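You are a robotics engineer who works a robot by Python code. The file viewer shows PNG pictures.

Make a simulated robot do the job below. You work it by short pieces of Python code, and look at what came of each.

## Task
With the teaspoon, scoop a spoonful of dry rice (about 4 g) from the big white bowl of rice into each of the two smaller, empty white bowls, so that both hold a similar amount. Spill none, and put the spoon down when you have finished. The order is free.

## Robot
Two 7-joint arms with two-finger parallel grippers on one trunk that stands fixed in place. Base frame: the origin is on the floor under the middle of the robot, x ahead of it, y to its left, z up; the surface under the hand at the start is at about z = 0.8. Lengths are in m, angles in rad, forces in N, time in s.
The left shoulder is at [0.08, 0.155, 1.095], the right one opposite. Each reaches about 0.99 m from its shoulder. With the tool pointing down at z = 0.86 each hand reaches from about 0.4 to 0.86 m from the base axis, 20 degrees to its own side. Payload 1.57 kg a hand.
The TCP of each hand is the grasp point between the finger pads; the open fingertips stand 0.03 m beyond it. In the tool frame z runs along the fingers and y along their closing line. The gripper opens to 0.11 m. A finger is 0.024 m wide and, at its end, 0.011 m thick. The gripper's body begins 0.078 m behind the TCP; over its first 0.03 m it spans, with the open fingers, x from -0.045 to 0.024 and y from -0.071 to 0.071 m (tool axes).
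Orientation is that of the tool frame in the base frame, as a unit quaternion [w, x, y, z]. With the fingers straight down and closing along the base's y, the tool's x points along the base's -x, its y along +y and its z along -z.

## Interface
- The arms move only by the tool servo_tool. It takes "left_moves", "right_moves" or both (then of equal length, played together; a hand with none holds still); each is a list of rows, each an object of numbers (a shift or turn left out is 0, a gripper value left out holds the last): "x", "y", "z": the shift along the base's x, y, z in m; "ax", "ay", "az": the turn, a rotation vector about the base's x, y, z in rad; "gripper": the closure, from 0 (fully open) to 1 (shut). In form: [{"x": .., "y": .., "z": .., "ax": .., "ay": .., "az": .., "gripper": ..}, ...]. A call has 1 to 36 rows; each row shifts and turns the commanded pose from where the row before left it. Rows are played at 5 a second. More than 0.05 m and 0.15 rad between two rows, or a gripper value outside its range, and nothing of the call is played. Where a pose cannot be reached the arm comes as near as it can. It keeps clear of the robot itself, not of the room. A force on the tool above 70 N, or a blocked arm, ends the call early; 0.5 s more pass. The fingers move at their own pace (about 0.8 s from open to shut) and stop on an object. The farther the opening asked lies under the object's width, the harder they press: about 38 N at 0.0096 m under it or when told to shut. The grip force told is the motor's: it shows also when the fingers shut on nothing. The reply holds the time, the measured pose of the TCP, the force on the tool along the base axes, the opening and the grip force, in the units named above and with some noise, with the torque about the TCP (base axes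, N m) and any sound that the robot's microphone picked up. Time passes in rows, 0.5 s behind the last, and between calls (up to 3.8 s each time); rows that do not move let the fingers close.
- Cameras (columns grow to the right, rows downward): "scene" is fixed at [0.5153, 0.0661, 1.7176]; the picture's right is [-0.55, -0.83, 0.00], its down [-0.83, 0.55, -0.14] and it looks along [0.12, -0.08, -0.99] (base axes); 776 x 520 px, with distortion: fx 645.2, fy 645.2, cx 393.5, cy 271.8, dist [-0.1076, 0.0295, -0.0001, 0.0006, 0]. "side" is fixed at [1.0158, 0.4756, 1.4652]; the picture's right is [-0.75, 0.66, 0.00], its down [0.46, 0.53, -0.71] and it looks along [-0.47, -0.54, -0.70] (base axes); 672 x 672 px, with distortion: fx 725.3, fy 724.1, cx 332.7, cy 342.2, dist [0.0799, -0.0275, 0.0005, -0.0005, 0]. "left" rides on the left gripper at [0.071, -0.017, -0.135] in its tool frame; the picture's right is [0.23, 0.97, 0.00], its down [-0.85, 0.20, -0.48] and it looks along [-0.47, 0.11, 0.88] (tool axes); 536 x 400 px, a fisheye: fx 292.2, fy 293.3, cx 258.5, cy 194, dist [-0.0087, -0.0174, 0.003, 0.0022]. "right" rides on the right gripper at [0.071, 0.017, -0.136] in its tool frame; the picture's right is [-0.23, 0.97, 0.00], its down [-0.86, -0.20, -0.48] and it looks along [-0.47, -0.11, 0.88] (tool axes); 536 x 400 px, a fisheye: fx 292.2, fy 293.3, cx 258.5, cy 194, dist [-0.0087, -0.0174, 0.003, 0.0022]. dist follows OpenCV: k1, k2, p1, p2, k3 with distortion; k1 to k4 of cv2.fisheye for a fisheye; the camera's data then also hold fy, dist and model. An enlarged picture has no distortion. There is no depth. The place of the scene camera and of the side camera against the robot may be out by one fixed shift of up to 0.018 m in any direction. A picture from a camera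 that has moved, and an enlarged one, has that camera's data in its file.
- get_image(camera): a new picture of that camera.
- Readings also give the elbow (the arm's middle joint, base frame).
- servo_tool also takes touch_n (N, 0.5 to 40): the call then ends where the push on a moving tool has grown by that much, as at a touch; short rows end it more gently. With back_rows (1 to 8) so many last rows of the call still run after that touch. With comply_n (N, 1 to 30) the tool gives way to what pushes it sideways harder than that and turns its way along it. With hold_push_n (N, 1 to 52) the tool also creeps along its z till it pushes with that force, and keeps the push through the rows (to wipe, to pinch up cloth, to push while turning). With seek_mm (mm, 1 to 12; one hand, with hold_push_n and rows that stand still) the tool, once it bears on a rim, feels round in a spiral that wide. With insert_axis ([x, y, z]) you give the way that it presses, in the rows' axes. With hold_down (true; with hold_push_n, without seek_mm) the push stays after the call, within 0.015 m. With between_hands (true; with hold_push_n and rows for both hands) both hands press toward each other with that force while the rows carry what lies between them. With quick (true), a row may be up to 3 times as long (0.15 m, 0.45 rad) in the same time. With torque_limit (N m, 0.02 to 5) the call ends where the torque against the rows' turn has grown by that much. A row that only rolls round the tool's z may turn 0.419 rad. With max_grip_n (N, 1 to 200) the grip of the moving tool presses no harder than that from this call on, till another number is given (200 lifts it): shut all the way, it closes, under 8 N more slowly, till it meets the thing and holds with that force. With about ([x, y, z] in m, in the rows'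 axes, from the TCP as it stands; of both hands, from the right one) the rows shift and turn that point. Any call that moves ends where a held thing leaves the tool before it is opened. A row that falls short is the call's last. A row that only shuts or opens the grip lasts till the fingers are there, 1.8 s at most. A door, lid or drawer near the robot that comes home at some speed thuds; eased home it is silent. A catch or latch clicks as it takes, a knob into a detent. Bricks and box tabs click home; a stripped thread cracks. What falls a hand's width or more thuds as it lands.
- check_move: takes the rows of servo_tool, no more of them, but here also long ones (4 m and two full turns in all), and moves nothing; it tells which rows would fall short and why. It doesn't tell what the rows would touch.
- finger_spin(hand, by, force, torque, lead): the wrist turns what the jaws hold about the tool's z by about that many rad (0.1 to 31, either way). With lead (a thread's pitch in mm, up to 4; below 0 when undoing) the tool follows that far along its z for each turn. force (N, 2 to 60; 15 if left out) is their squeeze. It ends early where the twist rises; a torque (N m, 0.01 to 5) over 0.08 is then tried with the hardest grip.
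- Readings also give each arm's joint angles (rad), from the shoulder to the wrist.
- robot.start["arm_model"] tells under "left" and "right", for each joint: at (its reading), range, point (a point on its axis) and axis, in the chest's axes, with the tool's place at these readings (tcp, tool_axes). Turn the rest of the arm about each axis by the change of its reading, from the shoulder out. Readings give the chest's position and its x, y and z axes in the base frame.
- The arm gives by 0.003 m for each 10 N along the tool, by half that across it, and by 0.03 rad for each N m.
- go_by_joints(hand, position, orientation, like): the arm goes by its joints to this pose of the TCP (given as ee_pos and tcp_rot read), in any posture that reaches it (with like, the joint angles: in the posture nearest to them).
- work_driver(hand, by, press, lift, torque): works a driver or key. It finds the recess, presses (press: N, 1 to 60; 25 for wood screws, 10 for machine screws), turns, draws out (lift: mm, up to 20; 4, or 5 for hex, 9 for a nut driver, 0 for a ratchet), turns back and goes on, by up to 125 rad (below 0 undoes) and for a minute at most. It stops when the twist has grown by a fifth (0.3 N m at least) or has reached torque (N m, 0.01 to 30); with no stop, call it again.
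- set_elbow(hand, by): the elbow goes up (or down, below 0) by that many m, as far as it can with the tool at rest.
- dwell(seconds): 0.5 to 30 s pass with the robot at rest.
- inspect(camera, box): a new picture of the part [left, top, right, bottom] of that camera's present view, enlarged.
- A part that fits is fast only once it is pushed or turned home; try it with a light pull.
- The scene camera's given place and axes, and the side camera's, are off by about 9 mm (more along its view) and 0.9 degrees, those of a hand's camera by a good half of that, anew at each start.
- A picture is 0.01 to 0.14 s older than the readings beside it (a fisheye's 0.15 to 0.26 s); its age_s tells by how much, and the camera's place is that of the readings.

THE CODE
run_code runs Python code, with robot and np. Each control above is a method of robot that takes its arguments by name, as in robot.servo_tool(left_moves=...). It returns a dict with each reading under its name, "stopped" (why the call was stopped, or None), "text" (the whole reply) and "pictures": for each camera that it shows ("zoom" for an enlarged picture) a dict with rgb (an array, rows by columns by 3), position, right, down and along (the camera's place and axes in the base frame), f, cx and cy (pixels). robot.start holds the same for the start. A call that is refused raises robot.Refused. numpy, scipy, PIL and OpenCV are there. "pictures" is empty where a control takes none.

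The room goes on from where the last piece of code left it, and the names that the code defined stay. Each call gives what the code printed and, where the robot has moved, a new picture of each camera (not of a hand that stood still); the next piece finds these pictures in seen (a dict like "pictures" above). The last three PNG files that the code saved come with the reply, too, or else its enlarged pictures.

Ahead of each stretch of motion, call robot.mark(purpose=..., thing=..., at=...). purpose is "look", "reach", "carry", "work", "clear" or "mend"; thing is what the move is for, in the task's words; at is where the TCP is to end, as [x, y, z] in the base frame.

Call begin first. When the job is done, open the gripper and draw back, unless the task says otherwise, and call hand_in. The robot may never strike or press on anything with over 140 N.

Request:
begin()

```text
The code runs in /workdir/runs/start0.
time_s: 0.0
left_ee_pos: [0.6244, 0.2962, 1.0705]
left_tcp_rot: [0.0, 0.0, 1.0, 0.0]
left_wrist_force: [-0.1, 0.8, -0.4]
left_ft_torque: [0.0, 0.02, 0.0]
left_width: 0.1097
left_grasp_force: 0.2
left_joint angles: [0.159, 0.471, -0.047, 1.471, -0.147, 1.169, -0.145]
left_elbow: [0.2882, 0.2445, 1.4139]
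right_ee_pos: [0.6466, -0.2537, 1.0214]
right_tcp_rot: [0.0, 0.0, 1.0, 0.0]
right_wrist_force: [-0.1, -0.6, -0.8]
right_ft_torque: [0.01, -0.03, 0.02]
right_width: 0.1101
right_grasp_force: 0.1
right_joint angles: [0.115, 0.56, -0.012, 1.494, -0.173, 1.07, -0.045]
right_elbow: [0.3193, -0.2355, 1.3981]
chest position: [0.0842, 0.0009, 1.0938]
chest axes: [[1.0, 0.0, -0.0036], [0.0, 1.0, -0.0001], [0.0036, 0.0001, 1.0]]
at 0 s; pictures: scene, right, left, side
```

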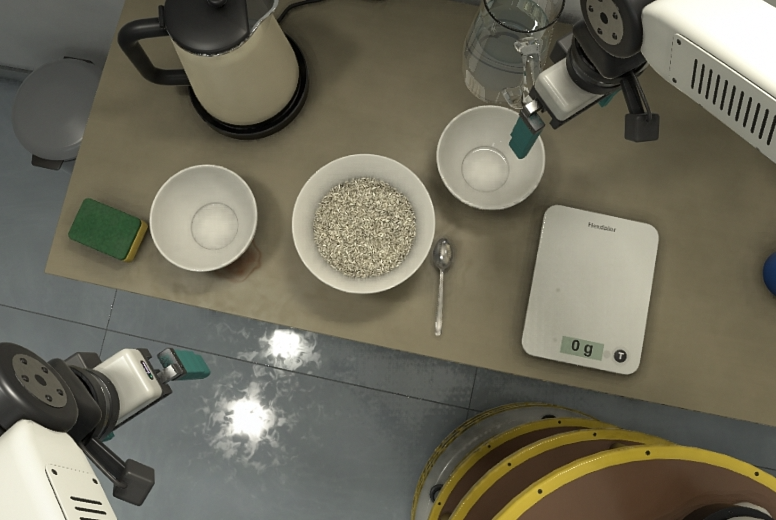

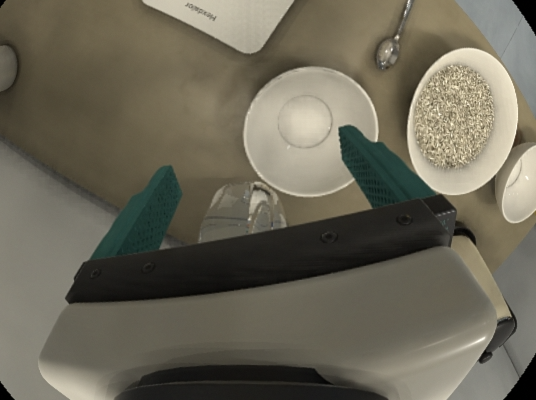

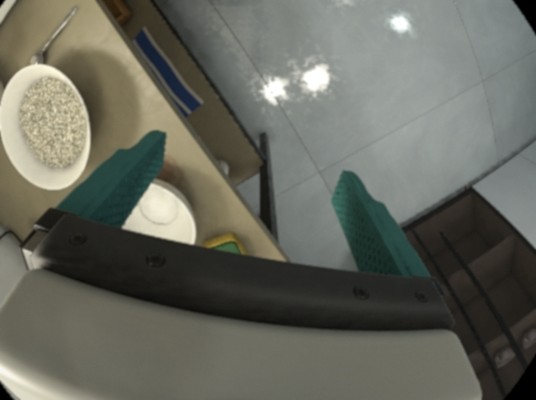

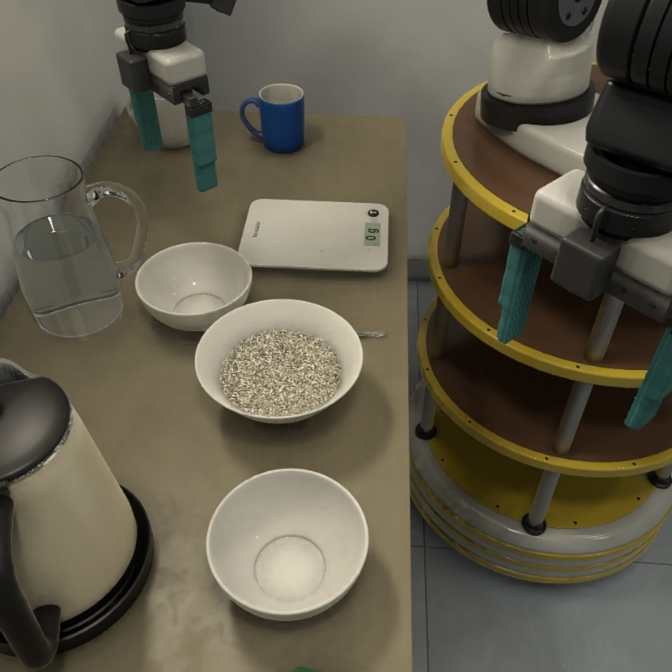

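```python
import numpy as np, cv2
from PIL import Image
S=robot.start
print(S.keys())
for k,v in S['pictures'].items():
    print(k,{a:(b if a!='rgb' else b.shape) for a,b in v.items()})
print(S['arm_model'])
r=robot.inspect(camera='scene',box=[380,215,500,345])
print(r['text'])
z1=r['pictures']['zoom']
print({a:(b if a!='rgb' else b.shape) for a,b in z1.items()})
r=robot.inspect(camera='side',box=[180,280,410,440])
z2=r['pictures']['zoom']
r=robot.inspect(camera='right',box=[330,0,536,200])
z3=r['pictures']['zoom']
```

```text
dict_keys(['stopped', 'text', 'time_s', 'left_ee_pos', 'left_tcp_rot', 'left_wrist_force', 'left_ft_torque', 'left_width', 'left_grasp_force', 'left_joint angles', 'left_elbow', 'right_ee_pos', 'right_tcp_rot', 'right_wrist_force', 'right_ft_torque', 'right_width', 'right_grasp_force', 'right_joint angles', 'right_elbow', 'chest position', 'chest axes', 'pictures', 'arm_model'])
scene {'position': array([0.5153, 0.0661, 1.7176]), 'right': array([-0.5508, -0.8346,  0.    ]), 'down': array([-0.8263,  0.5453, -0.1407]), 'along': array([ 0.1174, -0.0775, -0.9901]), 'f': 645.2, 'cx': 393.5, 'cy': 271.8, 'fy': 645.2, 'dist': array([-1.076e-01,  2.950e-02, -1.000e-04,  6.000e-04,  0.000e+00]), 'model': 'radial', 'age_s': 0.096, 'rgb': (520, 776, 3)}
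right {'position': array([ 0.5741, -0.2361,  1.1562]), 'right': array([ 0.2268,  0.974 , -0.0014]), 'down': array([ 0.8561, -0.1986,  0.477 ]), 'along': array([ 0.4643, -0.1094, -0.8789]), 'f': 292.2, 'cx': 258.5, 'cy': 194.0, 'fy': 293.3, 'dist': array([-0.0087, -0.0174,  0.003 ,  0.0022]), 'model': 'fisheye', 'age_s': 0.203, 'rgb': (400, 536, 3)}
left {'position': array([0.5531, 0.279 , 1.2084]), 'right': array([-2.275e-01,  9.738e-01, -7.000e-04]), 'down': array([0.8554, 0.2002, 0.4779]), 'along': array([ 0.4655,  0.108 , -0.8784]), 'f': 292.2, 'cx': 258.5, 'cy': 194.0, 'fy': 293.3, 'dist': array([-0.0087, -0.0174,  0.003 ,  0.0022]), 'model': 'fisheye', 'age_s': 0.194, 'rgb': (400, 536, 3)}
side {'position': array([1.0158, 0.4756, 1.4652]), 'right': array([-0.7502,  0.6612,  0.    ]), 'down': array([ 0.4631,  0.5254, -0.7138]), 'along': array([-0.4719, -0.5355, -0.7004]), 'f': 725.3, 'cx': 332.7, 'cy': 342.2, 'fy': 724.1, 'dist': array([ 0.0799, -0.0275,  0.0005, -0.0005,  0.    ]), 'model': 'radial', 'age_s': 0.076, 'rgb': (672, 672, 3)}
{'left': {'at': [0.15882, 0.47141, -0.0466, 1.47131, -0.14678, 1.1685, -0.14469], 'range': [[-2.25147, 2.25147], [-1.46608, 2.05949], [-2.56563, 2.56563], [0.03491, 2.56563], [-2.86234, 2.86234], [-2.00713, 2.00713], [-3.00197, 3.00197]], 'point': [[-0.0034, 0.131, -0.1477], [-0.004, 0.1549, 0.0004], [0.0484, 0.1799, 0.1027], [0.2043, 0.2427, 0.3232], [0.3197, 0.2652, 0.3155], [0.5356, 0.2966, 0.2242], [0.536, 0.2966, 0.1542]], 'axis': [[-0.0036, 0.1592, 0.9872], [-0.1576, 0.9748, -0.1578], [-0.4453, -0.2128, -0.8697], [-0.1986, 0.9706, -0.1358], [-0.913, -0.1328, 0.3858], [-0.1443, 0.9895, -0.0008], [-0.0063, -0.0001, 1.0]], 'slides': [False, False, False, False, False, False, False], 'tcp': [0.5371, 0.2966, -0.0188], 'tool_axes':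 [[-1.0, -0.0001, -0.0063], [-0.0001, 1.0, 0.0001], [0.0063, 0.0001, -1.0]]}, 'right': {'at': [0.11589, 0.5599, -0.01239, 1.49453, -0.17314, 1.07041, -0.04468], 'range': [[-2.25147, 2.25147], [-1.46608, 2.05949], [-2.56563, 2.56563], [0.03491, 2.56563], [-2.86234, 2.86234], [-2.00713, 2.00713], [-3.00197, 3.00197]], 'point': [[-0.0034, -0.1312, -0.1477], [-0.004, -0.1551, 0.0004], [0.0578, -0.1781, 0.0979], [0.2342, -0.2328, 0.3046], [0.3498, -0.2445, 0.2852], [0.5578, -0.2538, 0.1731], [0.5583, -0.2538, 0.1031]], 'axis': [[0.0036, 0.1594, -0.9872], [0.115, 0.9806, 0.1587], [0.5246, -0.1957, 0.8286], [0.1255, 0.9804, 0.1521], [0.8796, -0.039, -0.4741], [0.0446, 0.999, 0.0004], [0.0064, 0.0001, -1.0]], 'slides': [False, False, False, False, False, False, False], 'tcp': [0.5594, -0.2537, -0.0699], 'tool_axes': [[-1.0, -0.0001, -0.0064], [-0.0001, 1.0, 0.0001], [0.0064, 0.0001, -1.0]]}}
3.98 times; it has an f, cx and cy of its own
{'position': array([0.5153, 0.0661, 1.7176]), 'right': array([-0.5508, -0.8346,  0.    ]), 'down': array([-0.8263,  0.5453, -0.1407]), 'along': array([ 0.1174, -0.0775, -0.9901]), 'f': 2568.3, 'cx': 202.0, 'cy': 226.7, 'age_s': 0.096, 'rgb': (519, 776, 3)}
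at 0 s; pictures: 002_zoom.png, 003_zoom.png, 004_zoom.png
```

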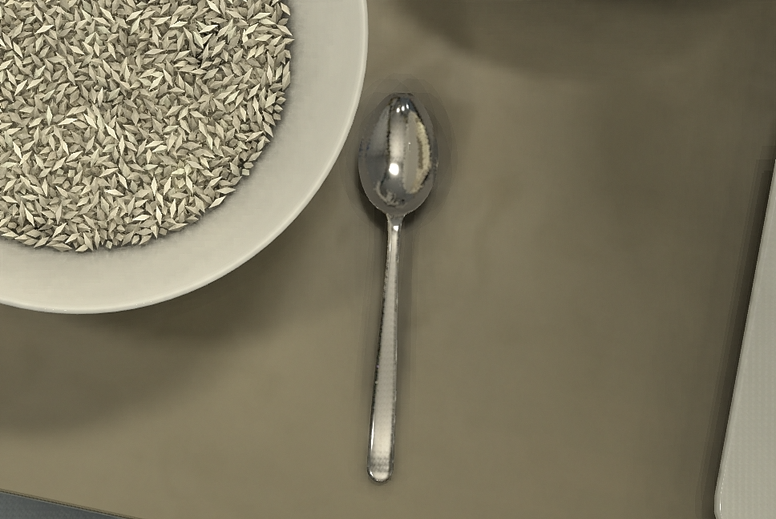

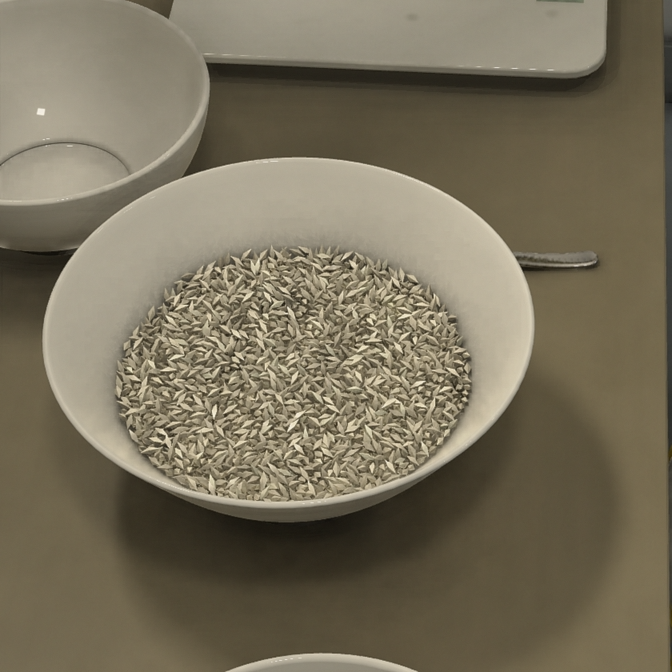

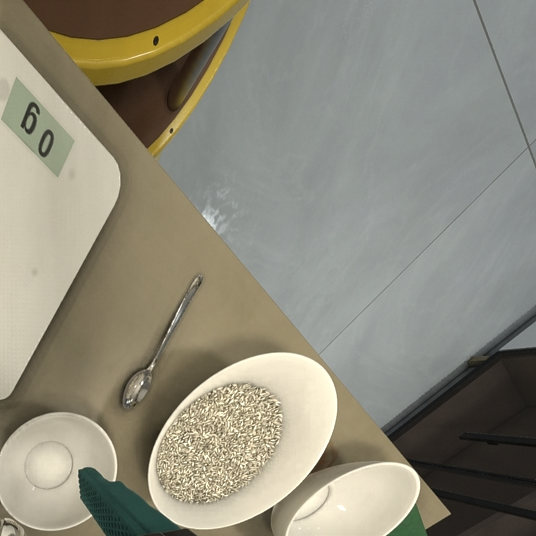

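```python
from scipy.spatial.transform import Rotation as Rot
from scipy.optimize import least_squares
np.set_printoptions(precision=4,suppress=True)
def K(p): return np.array([[p['f'],0,p['cx']],[0,p.get('fy',p['f']),p['cy']],[0,0,1.]])
def RC(p): return np.array([p['right'],p['down'],p['along']])
def ray(p,u,v):
    pt=np.array([[[u,v]]],float)
    m=p.get('model')
    if m=='fisheye': n=cv2.fisheye.undistortPoints(pt,K(p),np.array(p['dist']))[0,0]
    elif m=='radial': n=cv2.undistortPoints(pt,K(p),np.array(p['dist']))[0,0]
    else: n=np.array([(u-p['cx'])/p['f'],(v-p['cy'])/p.get('fy',p['f'])])
    d=RC(p).T@np.array([n[0],n[1],1.]); return np.array(p['position']),d/np.linalg.norm(d)
def onz(p,u,v,z):
    o,d=ray(p,u,v); return o+d*(z-o[2])/d[2]
def proj(p,P):
    P=np.atleast_2d(P); c=(P-p['position'])@RC(p).T
    m=p.get('model')
    if m=='fisheye': return cv2.fisheye.projectPoints(c[None].astype(float),np.zeros(3),np.zeros(3),K(p),np.array(p['dist']))[0][0]
    if m=='radial': return cv2.projectPoints(c.astype(float),np.zeros(3),np.zeros(3),K(p),np.array(p['dist']))[0][:,0]
    return np.c_[c[:,0]/c[:,2]*p['f']+p['cx'],c[:,1]/c[:,2]*p.get('fy',p['f'])+p['cy']]
def tri(obs):
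    A=np.zeros((3,3));b=np.zeros(3);rs=[]
    for p,u,v in obs:
        o,d=ray(p,u,v);M=np.eye(3)-np.outer(d,d);A+=M;b+=M@o;rs.append((o,M))
    X=np.linalg.solve(A,b); return X,[round(float(np.linalg.norm(M@(X-o))),4) for o,M in rs]
P0=S['pictures']
for n,z in (('z1',z1),('z2',z2),('z3',z3)): print(n,{a:b for a,b in z.items() if a!='rgb'})
print('handle end',tri([(z1,379,481),(z2,598,259),(z3,200,275)]))
print('handle end',tri([(z1,379,481),(z2,598,259)]))
print('tip',tri([(z1,402,93),(z3,126,407)]))
print('neck',tri([(z1,395,218),(z3,151,368)]))
zl=robot.inspect(camera='left',box=[0,0,200,200])['pictures']['zoom']
zs=robot.inspect(camera='scene',box=[280,90,560,310])['pictures']['zoom']
zr=robot.inspect(camera='right',box=[360,0,440,80])['pictures']['zoom']
```

```text
z1 {'position': array([0.5153, 0.0661, 1.7176]), 'right': array([-0.5508, -0.8346,  0.    ]), 'down': array([-0.8263,  0.5453, -0.1407]), 'along': array([ 0.1174, -0.0775, -0.9901]), 'f': 2568.3, 'cx': 202.0, 'cy': 226.7, 'age_s': 0.096}
z2 {'position': array([1.0158, 0.4756, 1.4652]), 'right': array([-0.7502,  0.6612,  0.    ]), 'down': array([ 0.4631,  0.5254, -0.7138]), 'along': array([-0.4719, -0.5355, -0.7004]), 'f': 2125.3, 'cx': 445.7, 'cy': 283.8, 'age_s': 0.076}
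z3 {'position': array([ 0.5741, -0.2361,  1.1562]), 'right': array([ 0.2268,  0.974 , -0.0014]), 'down': array([ 0.8561, -0.1986,  0.477 ]), 'along': array([ 0.4643, -0.1094, -0.8789]), 'f': 246.4, 'cx': 7.5, 'cy': 528.1, 'age_s': 0.203}
handle end (array([ 0.5088, -0.0065,  0.7945]), [0.0047, 0.0079, 0.0038])
handle end (array([ 0.5095, -0.0034,  0.801 ]), [0.0057, 0.0057])
tip (array([ 0.6232, -0.0924,  0.8057]), [0.0011, 0.0011])
neck (array([ 0.5868, -0.0645,  0.8085]), [0.0009, 0.0009])
at 0 s; pictures: 005_zoom.png, 006_zoom.png, 007_zoom.png
```

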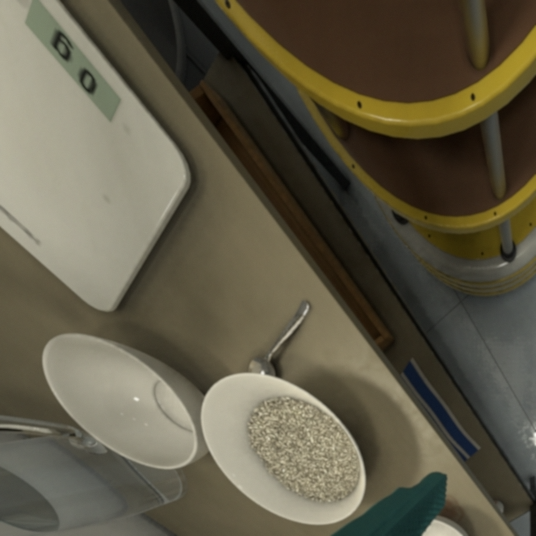

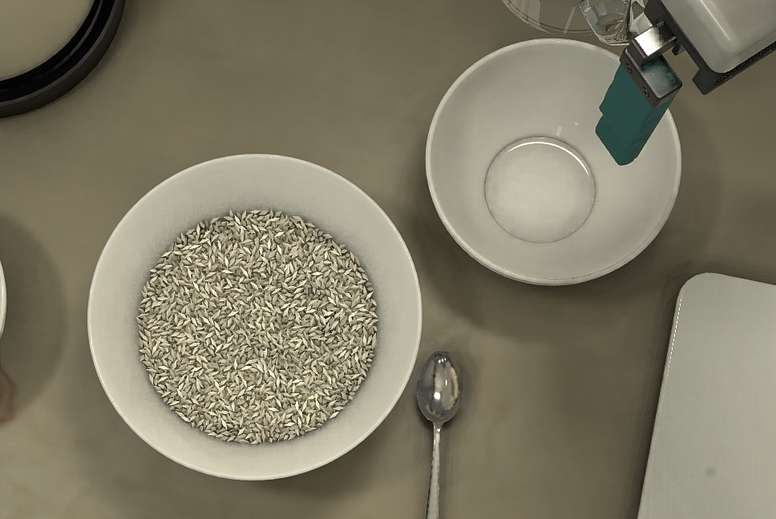

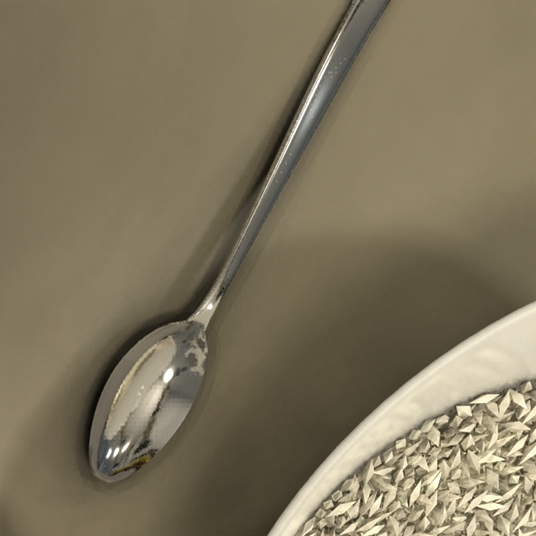

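```python
def insp(cam,box): return robot.inspect(camera=cam,box=box)['pictures']['zoom']
Z={}
Z['sc_big']=insp('scene',[250,145,480,300])
Z['sc_R']=insp('scene',[410,95,580,215])
Z['sc_L']=insp('scene',[120,155,300,280])
Z['sd_big']=z2
Z['sd_R']=insp('side',[125,220,265,350])
Z['sd_L']=insp('side',[195,450,385,640])
Z['r_big']=insp('right',[390,40,536,200])
Z['r_R']=insp('right',[235,55,390,205])
Z['l_big']=insp('left',[0,55,120,200])
def save(name,ims,cols=None,scale=1):
    ims=[i['rgb'] if isinstance(i,dict) else i for i in ims]
    cols=cols or len(ims)
    h=max(i.shape[0] for i in ims);w=max(i.shape[1] for i in ims)
    rows=(len(ims)+cols-1)//cols
    out=np.zeros((h*rows,w*cols,3),np.uint8)
    for k,i in enumerate(ims):
        r_,c_=divmod(k,cols); out[r_*h:r_*h+i.shape[0],c_*w:c_*w+i.shape[1]]=i
    im=Image.fromarray(out)
    if scale!=1: im=im.resize((int(im.width*scale),int(im.height*scale)),Image.LANCZOS)
    im.save(name)
save('a.png',[Z['sc_big'],Z['sc_R'],Z['sc_L']],cols=2)
save('b.png',[Z['sd_R'],Z['sd_L']])
save('c.png',[Z['r_big'],Z['r_R'],Z['l_big']])
for k,v in Z.items(): print(k,v['rgb'].shape,v['f'],v['cx'],v['cy'])
```

```text
sc_big (519, 776, 3) 2143.2 484.2 425.1
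sc_R (519, 776, 3) 2727.4 -47.5 759.8
sc_L (519, 776, 3) 2620.4 1146.7 485.1
sd_big (672, 672, 3) 2125.3 445.7 283.8
sd_R (672, 672, 3) 3509.9 998.5 612.4
sd_L (672, 672, 3) 2576.2 486.5 -377.8
r_big (536, 536, 3) 412.1 -199.8 464.6
r_R (536, 536, 3) 864.9 75.6 492.6
l_big (536, 536, 3) 569.4 828.9 481.6
at 0 s; pictures: a.png, b.png, c.png
```

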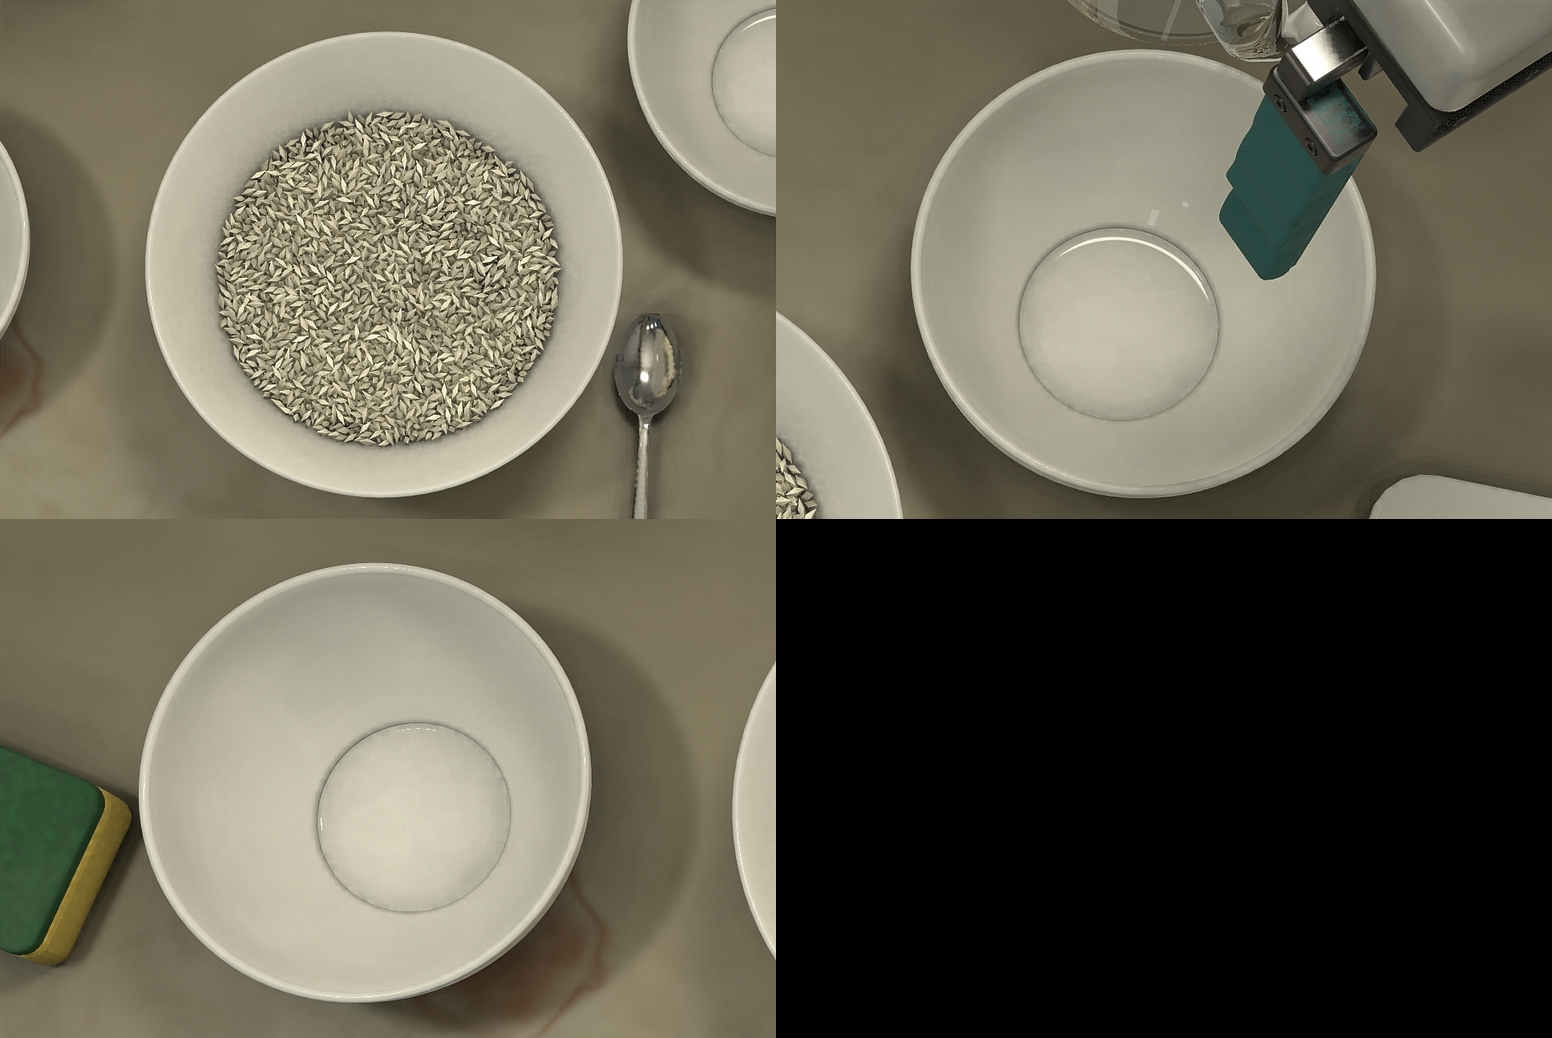

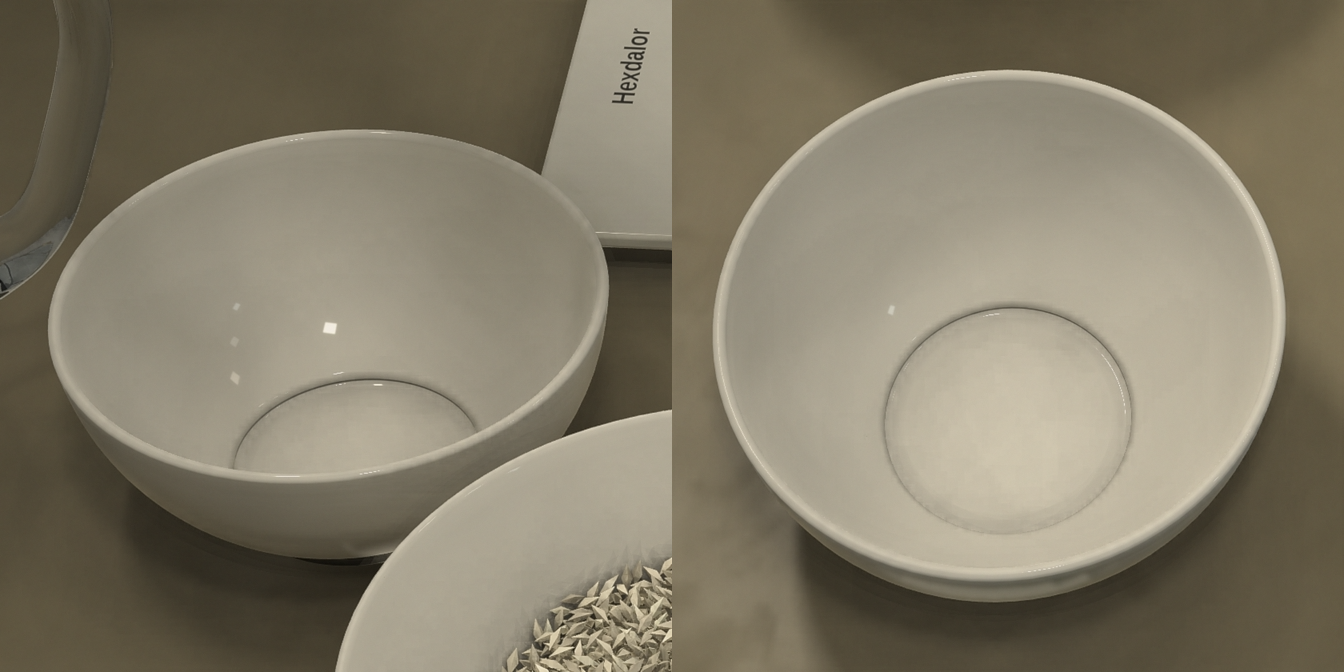

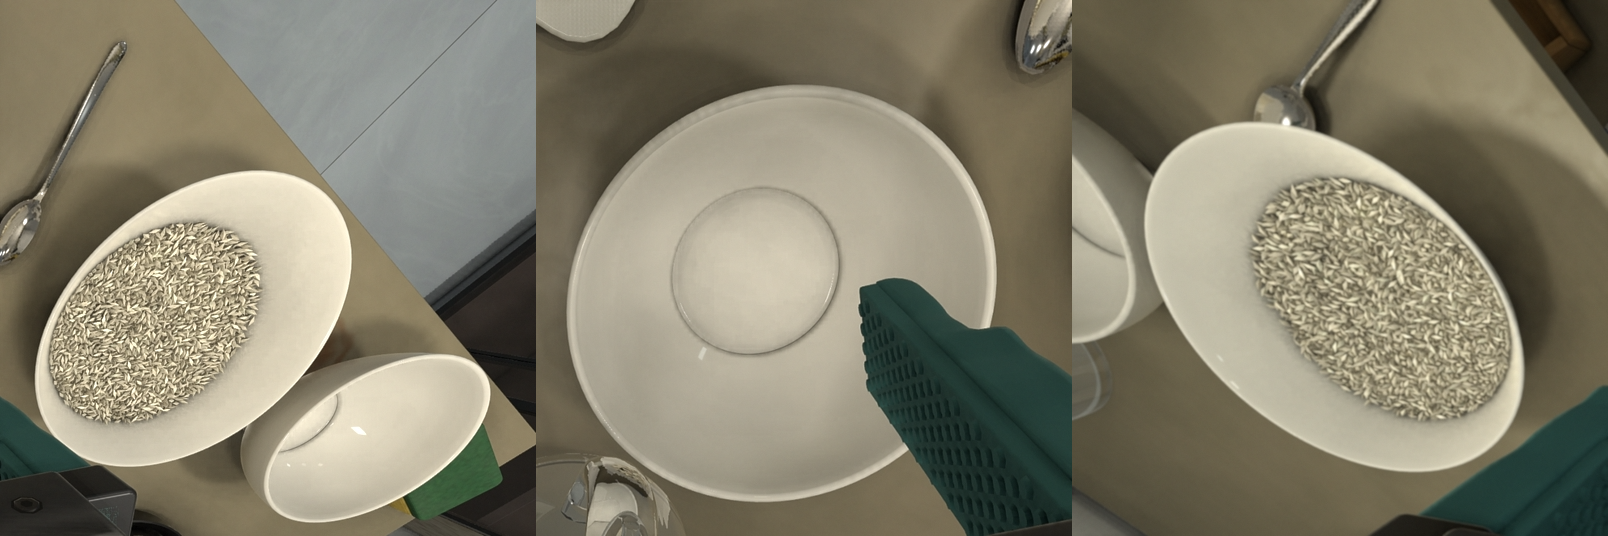

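```python
from scipy.ndimage import map_coordinates, gaussian_filter
init={
('sc_big','big'):[(146,265),(385,32),(622,265),(385,496),(216,101),(554,101),(216,429)],
('sc_R','R'):[(135,272),(367,50),(599,275),(367,497),(200,117),(205,432),(530,432)],
('sc_L','L'):[(139,265),(370,44),(591,262),(360,482),(210,105),(525,105),(200,420)],
('sd_big','big'):[(43,330),(290,157),(534,325),(290,508),(110,215),(460,205),(130,468),(470,448)],
('sd_R','R'):[(49,328),(350,129),(608,280),(290,482),(150,186),(520,163),(130,445),(520,415)],
('sd_L','L'):[(41,330),(335,70),(613,315),(340,580),(130,140),(530,140),(130,515),(540,495)],
('r_big','big'):[(35,372),(250,171),(351,255),(130,466),(100,255),(285,385)],
('r_big','L'):[(265,485),(400,354),(489,395),(315,521),(420,478)],
('r_R','R'):[(31,305),(265,85),(460,270),(230,501),(110,140),(400,135),(85,440)],
('l_big','big'):[(73,215),(170,123),(452,370),(365,471),(330,186),(170,400)],
}
def ell_refine(p,pts,w=5,n=90,it=2):
    g=gaussian_filter(p['rgb'].astype(float).mean(2),0.8)
    pts=np.array(pts,np.float32)
    for k in range(it):
        (cx,cy),(a,b),ang=cv2.fitEllipse(pts.astype(np.float32)); a/=2;b/=2;ang=np.radians(ang)
        Rm=np.array([[np.cos(ang),-np.sin(ang)],[np.sin(ang),np.cos(ang)]])
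        t=np.linspace(0,2*np.pi,n,endpoint=False)
        E=np.c_[a*np.cos(t),b*np.sin(t)]@Rm.T+[cx,cy]
        N=np.c_[np.cos(t)/a,np.sin(t)/b]@Rm.T;N/=np.linalg.norm(N,axis=1)[:,None]
        s=np.arange(-w,w+.01,.25);out=[]
        for e,nn in zip(E,N):
            q=e+s[:,None]*nn; v=map_coordinates(g,[q[:,1],q[:,0]],order=1)
            d=-np.gradient(v,s);j=np.argmax(d)
            if d[j]>8 and 0<j<len(s)-1: out.append(q[j])
        pts=np.array(out);w=3
    return pts
edges={}
ims=[]
for (k,c),pts in init.items():
    e=ell_refine(Z[k],pts);edges[(k,c)]=e
    im=Z[k]['rgb'].copy()
    for q in e: cv2.circle(im,tuple(int(round(x)) for x in q),2,(255,0,0),-1)
    ims.append(im);print(k,c,len(e))
save('a.png',ims,cols=4,scale=0.55)
```

```text
sc_big big 90
sc_R R 84
sc_L L 90
sd_big big 90
sd_R R 84
sd_L L 90
r_big big 90
r_big L 75
r_R R 80
l_big big 90
at 0 s; pictures: a.png
```

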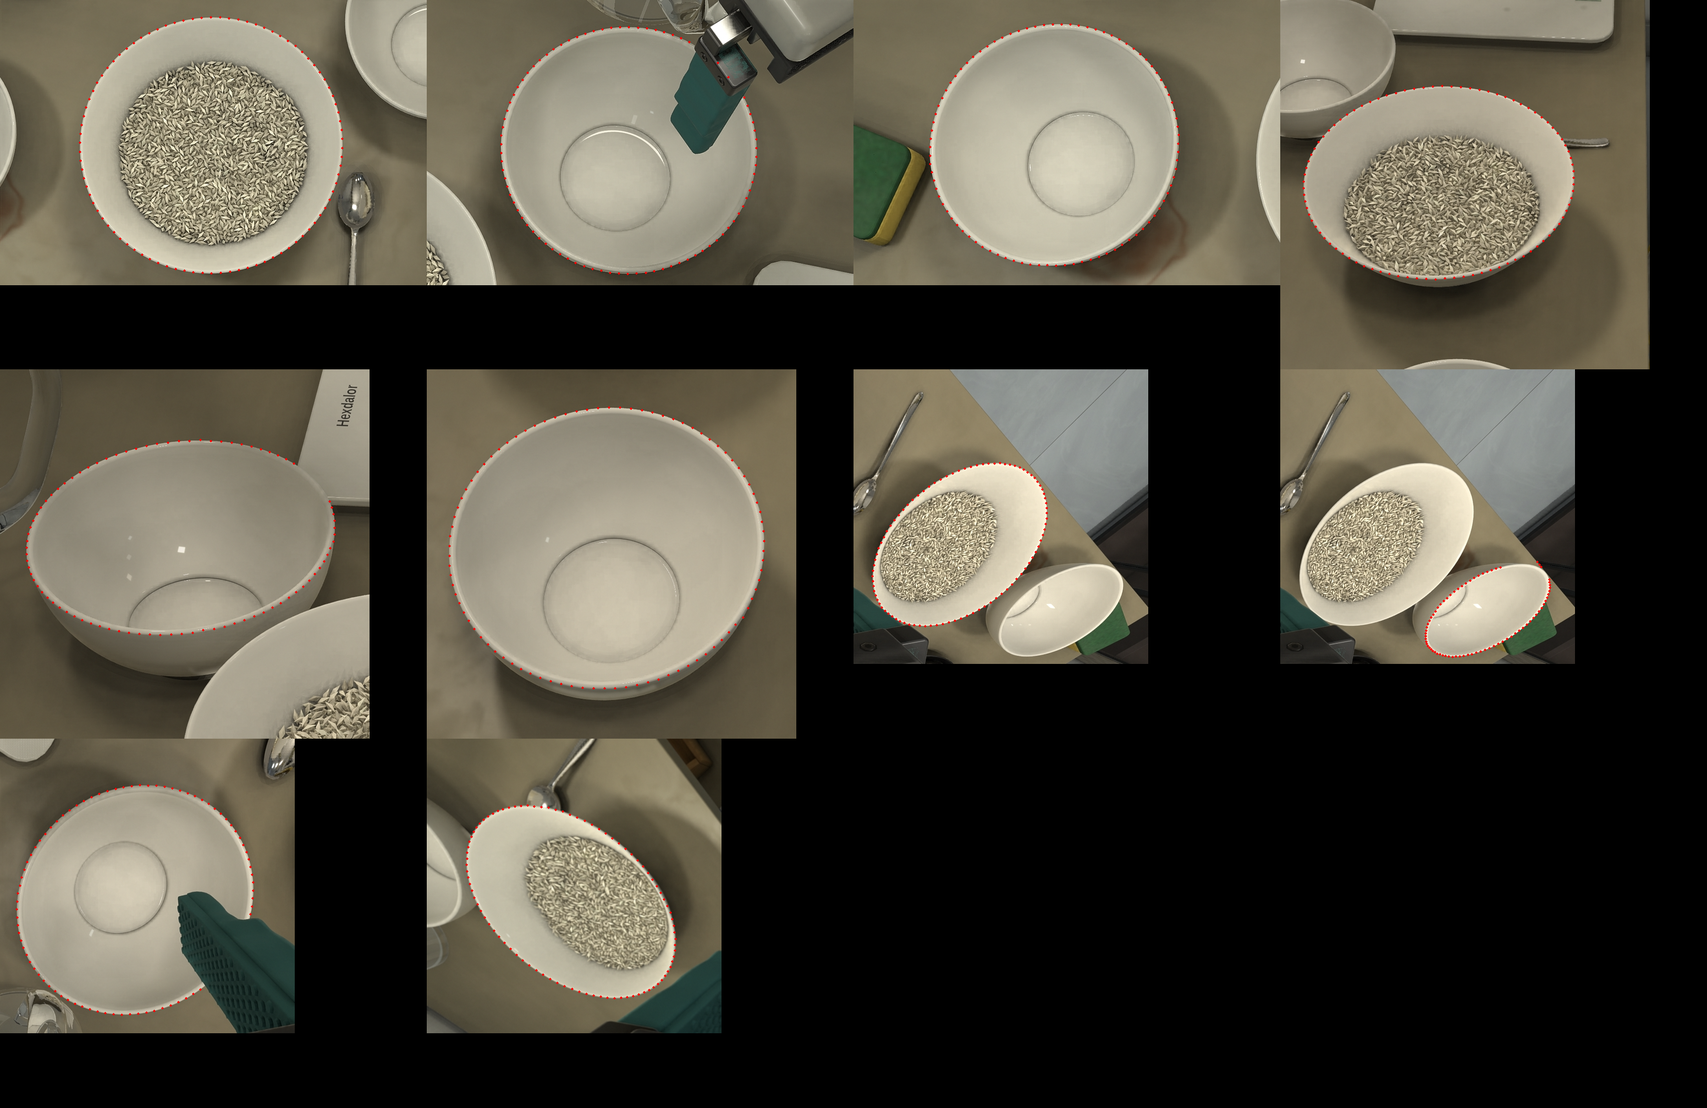

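```python
Z['sd_fr']=insp('side',[110,70,240,200])
Z['sd_fl']=insp('side',[480,240,672,440])
Z['sc_fl']=insp('scene',[90,330,230,450])
Z['sc_fr']=insp('scene',[490,80,630,175])
Z['r_f']=insp('right',[80,100,440,300])
Z['l_f']=insp('left',[60,100,440,300])
def pose(r,h='right'):
    q=r[h+'_tcp_rot']; return np.array(r[h+'_ee_pos'],float),Rot.from_quat([q[1],q[2],q[3],q[0]]).as_matrix()
def tipcorners(r,h):
    p,Rm=pose(r,h);w=r[h+'_width']/2
    return np.array([p+Rm@np.array([sx*0.012,sy*(w+t),0.03]) for sy in(-1,1) for sx,t in((-1,0),(1,0),(1,.011),(-1,.011))])
ims=[]
for k,h in (('sd_fr','right'),('sd_fl','left'),('sc_fl','left'),('sc_fr','right'),('r_f','right'),('l_f','left')):
    im=Z[k]['rgb'].copy()
    uv=proj(Z[k],tipcorners(S,h))
    for j in (0,4): cv2.polylines(im,[np.round(uv[j:j+4]).astype(np.int32)],True,(255,0,0),1)
    ims.append(im);print(k,im.shape,uv.round(1).tolist())
save('a.png',ims[:2]);save('b.png',ims[2:4]);save('c.png',ims[4:],scale=1.5)
```

```text
sd_fr (672, 672, 3) [[119.5, 423.3], [205.1, 390.1], [181.7, 373.2], [96.3, 406.0], [368.7, 610.0], [456.9, 572.2], [483.9, 591.8], [395.5, 630.1]]
sd_fl (672, 672, 3) [[53.5, 361.2], [115.6, 316.6], [81.2, 294.0], [19.2, 337.8], [436.8, 622.3], [497.5, 567.7], [540.3, 595.8], [479.8, 651.7]]
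sc_fl (519, 776, 3) [[530.7, 118.3], [580.0, 199.2], [617.7, 174.7], [568.3, 94.0], [150.4, 364.3], [198.8, 447.3], [160.0, 472.5], [111.8, 389.3]]
sc_fr (519, 776, 3) [[534.3, 53.1], [596.9, 137.6], [636.4, 111.9], [573.8, 27.6], [134.6, 310.8], [196.4, 397.3], [155.9, 423.5], [94.2, 336.9]]
r_f (536, 536, 3) [[170.1, 272.9], [153.6, 233.7], [133.5, 238.1], [151.1, 276.9], [374.7, 230.9], [370.5, 186.1], [393.9, 181.0], [396.6, 226.4]]
l_f (536, 536, 3) [[185.0, 228.5], [188.9, 187.2], [167.5, 182.4], [164.9, 224.3], [371.5, 267.4], [386.6, 231.2], [405.0, 235.2], [389.0, 271.0]]
at 0 s; pictures: a.png, b.png, c.png
```

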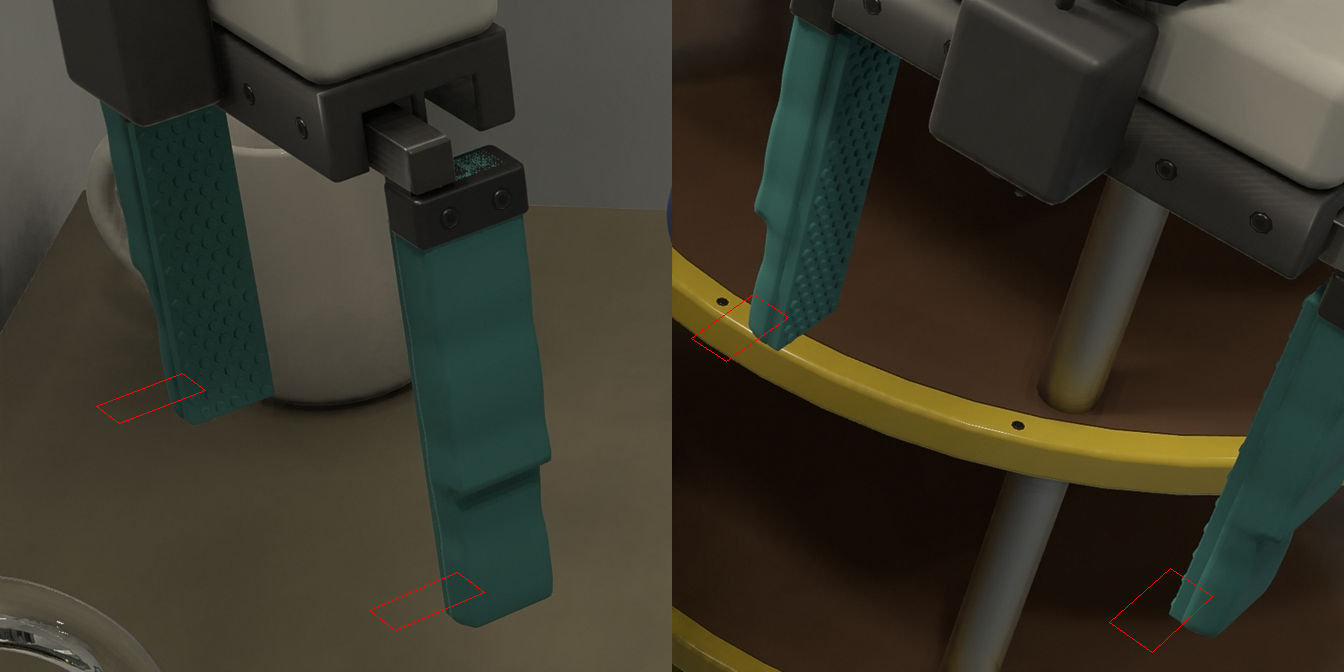

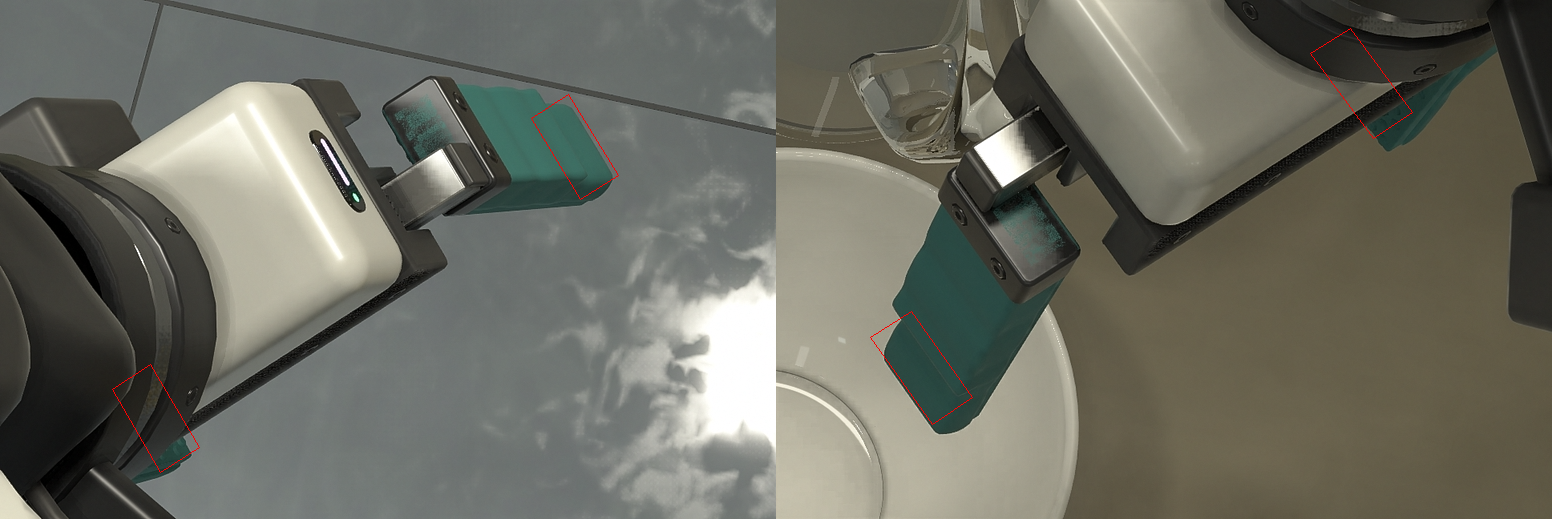

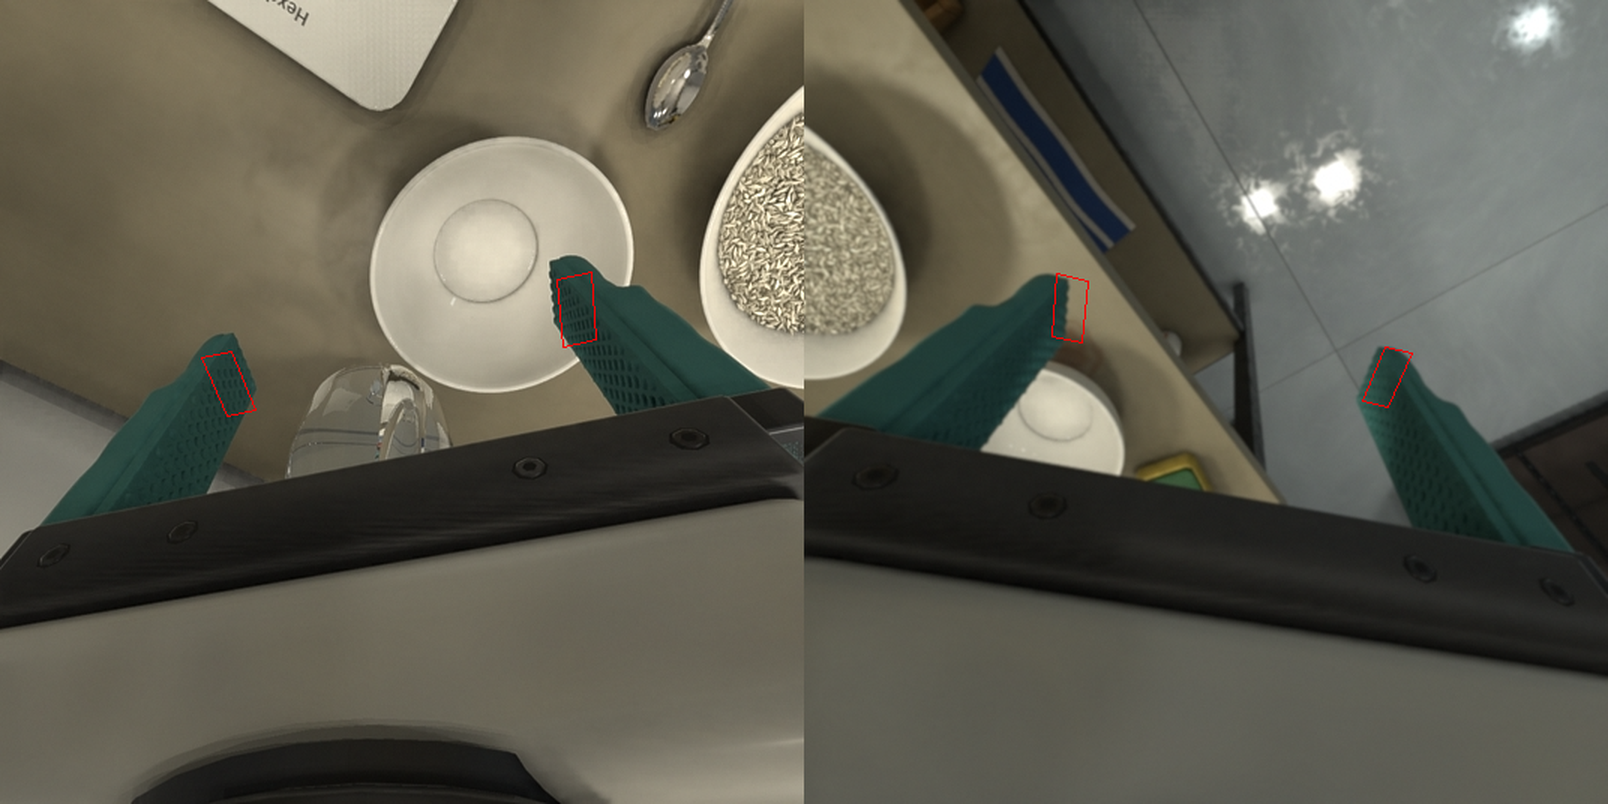

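```python
CAM={c:np.zeros(6) for c in('scene','side','right','left')}
def cor(p,cam,x=None):
    x=CAM[cam] if x is None else x
    q=dict(p);R0=RC(p)
    u,_,vt=np.linalg.svd(R0);R0=u@vt
    q['position']=np.array(p['position'])+R0.T@x[:3]
    R1=Rot.from_rotvec(x[3:]).as_matrix()@R0
    q['right'],q['down'],q['along']=R1;return q
camof=lambda k:{'sc':'scene','sd':'side','r':'right','l':'left'}[k.split('_')[0]]
Z['sc_sp']=z1;Z['r_w']=z3;Z['l_w']=zl;Z['r_sp']=zr
def tp(r,h,x,y,z=0.03):
    p,Rm=pose(r,h);return p+Rm@np.array([x,y,z])
known=[ # (pic key, uv, 3D, sigma m)
('sd_fr',(193,424),tp(S,'right',-.012,-.055),.001),('sd_fr',(273,393),tp(S,'right',.012,-.055),.001),('sd_fr',(449,615),tp(S,'right',-.012,.055),.001),
('sd_fl',(107,349),tp(S,'left',-.012,-.055),.001),('sd_fl',(164,310),tp(S,'left',.012,-.055),.001),('sd_fl',(499,615),tp(S,'left',-.012,.055),.001),
('sc_fl',(592,201),tp(S,'left',.012,-.055),.002),('sc_fr',(616,151),tp(S,'right',.012,-.055),.002),('sc_fr',(186,428),tp(S,'right',.012,.055),.003),
('r_f',(232/1.5,334/1.5),tp(S,'right',.012,-.055),.001),('r_f',(256/1.5,390/1.5),tp(S,'right',-.012,-.055),.001),('r_f',(551/1.5,261/1.5),tp(S,'right',.012,.055),.001),('r_f',(553/1.5,320/1.5),tp(S,'right',-.012,.055),.001),
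('l_f',(262/1.5,277/1.5),tp(S,'left',.012,-.055),.001),('l_f',(263/1.5,333/1.5),tp(S,'left',-.012,-.055),.001),('l_f',(575/1.5,347/1.5),tp(S,'left',.012,.055),.001),('l_f',(554/1.5,400/1.5),tp(S,'left',-.012,.055),.001)]
pts={'end':[('sc_sp',379,481),('sd_big',598,259),('r_big',125,41),('l_w',308,302)],
'tip':[('sc_sp',402,93),('r_sp',104,480)],
'neck':[('sc_sp',395,218),('r_sp',200,320),('l_big',224,90)]}
circ0={'big':[.66,.02,.88,.09],'R':[.65,-.18,.87,.07],'L':[.79,.18,.87,.07]}
pt0={'end':[.51,0,.8],'tip':[.62,-.09,.8],'neck':[.59,-.06,.81]}
def rays(p,uv):
    uv=np.atleast_2d(np.array(uv,float))
    n=np.c_[(uv[:,0]-p['cx'])/p['f'],(uv[:,1]-p['cy'])/p['f'],np.ones(len(uv))]
    d=n@RC(p);return p['position'],d/np.linalg.norm(d,axis=1)[:,None]
def unpack(x):
    c={k:x[6*i:6*i+6] for i,k in enumerate(CAM)};o=24
    ci={k:x[o+4*i:o+4*i+4] for i,k in enumerate(circ0)};o+=4*len(circ0)
    pp={k:x[o+3*i:o+3*i+3] for i,k in enumerate(pt0)}
    return c,ci,pp
def res(x,verb=False):
    c,ci,pp=unpack(x);out=[]
    Q={k:cor(v,camof(k),c[camof(k)]) for k,v in Z.items()}
    for k in c:
        sg=(.009,.012) if k in('scene','side') else (.004,.007)
        out+= [c[k][:3]/sg[0],c[k][3:]/sg[1]]
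    def pr(k,uv,X):
        o,d=rays(Q[k],uv);d=d[0];v=X-o;return v-d*(v@d)
    for k,uv,X,sg in known:
        e=pr(k,uv,X);out.append(e/sg)
        if verb:print(k,e*1000)
    for n,l in pts.items():
        for k,u,v in l:
            e=pr(k,(u,v),pp[n]);out.append(e/.0007)
            if verb:print(n,k,e*1000)
    for (k,n),e in edges.items():
        o,d=rays(Q[k],e);cx,cy,cz,r=ci[n]
        X=o+d*((cz-o[2])/d[:,2])[:,None]
        rad=X[:,:2]-[cx,cy];rr=np.linalg.norm(rad,axis=1);t=np.c_[-rad[:,1],rad[:,0],0*rr]/rr[:,None]
        nn=np.cross(t,d);nn/=np.linalg.norm(nn,axis=1)[:,None]
        dist=(rr-r)*np.abs((nn[:,:2]*rad).sum(1)/rr)-(0.0012 if n=='big' else 0.0018)
        out.append(dist/.0015)
        if verb:print(k,n,np.median(dist)*1000,dist.std()*1000)
    out.append((ci['R'][2:]-ci['L'][2:])/.002)
    return np.concatenate(out)
def solve(verb=True):
    global CI,PP
    x0=np.concatenate([CAM[k] for k in CAM]+[circ0[k] for k in circ0]+[pt0[k] for k in pt0])
    s=least_squares(res,x0,loss='soft_l1');c,CI,PP=unpack(s.x);CAM.update(c)
    if verb: res(s.x,True)
    print(CAM,CI,PP,sep='\n')
solve()
```

```text
sd_fr [-0.0441 -0.051   0.1188]
sd_fr [-1.0549  0.3748  0.2676]
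sd_fr [ 0.4325 -1.2125  1.3652]
sd_fl [ 0.2657  0.9343 -0.7582]
sd_fl [-0.748   1.0203  0.1842]
sd_fl [ 0.2099 -1.1679  0.131 ]
sc_fl [-1.0205  2.9771  0.6334]
sc_fr [ 0.1407  1.2928 -0.6384]
sc_fr [-0.2733 -5.0517  1.7231]
r_f [-0.4014  0.3876 -0.3014]
r_f [ 0.2196  0.3342 -0.0384]
r_f [-0.2949 -1.3034 -0.3866]
r_f [ 2.1534 -0.2817  0.93  ]
l_f [-0.2594  1.9312 -0.6166]
l_f [2.4629 0.6148 1.0211]
l_f [-0.666  -0.6417 -0.5039]
l_f [ 0.4343 -1.0034 -0.2024]
end sc_sp [-0.0612  0.4336 -0.0328]
end sd_big [ 0.0298 -0.1228  0.0655]
end r_big [ 0.1551 -0.1525 -0.1212]
end l_w [-0.1217 -0.0991  0.0827]
tip sc_sp [ 0.5788 -0.0185  0.0746]
tip r_sp [-0.5776  0.0278 -0.0757]
neck sc_sp [ 0.1792 -0.0104  0.0164]
neck r_sp [-0.1801  0.001  -0.0077]
neck l_big [ 0.0008  0.0096 -0.0084]
sc_big big 0.13066745335221633 0.24224104203990696
sc_R R 0.17227871431008168 0.3391780076442675
sc_L L 0.23677549473184734 0.3690285166063688
sd_big big 0.01318356172914242 0.20666618992732652
sd_R R -0.21706020112709115 0.19894462654693112
sd_L L -0.08285773461411898 0.22201046549819214
r_big big -0.032039000672675115 0.24123445991241815
r_big L -0.31554629091021247 0.6748679071908443
r_R R -0.05093273679100273 0.19257524692316275
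l_big big -0.06334724215794198 0.17761103532959482
{'scene': array([ 0.0036, -0.0038,  0.0009,  0.0001,  0.0068,  0.0031]), 'side': array([-0.0159,  0.0058, -0.0061, -0.0055, -0.0011,  0.0049]), 'right': array([ 0.0012,  0.0058, -0.0061,  0.0067,  0.0012, -0.0051]), 'left': array([ 0.0044,  0.0006,  0.0041, -0.0006,  0.0035, -0.0011])}
{'big': array([ 0.6953, -0.0022,  0.8847,  0.0932]), 'R': array([ 0.6807, -0.1997,  0.8678,  0.0728]), 'L': array([0.8257, 0.1755, 0.8676, 0.0729])}
{'end': array([ 0.5177, -0.0077,  0.802 ]), 'tip': array([ 0.629 , -0.0912,  0.8124]), 'neck': array([ 0.5923, -0.0638,  0.8132])}
at 0 s; pictures: none, as the robot has not moved
```

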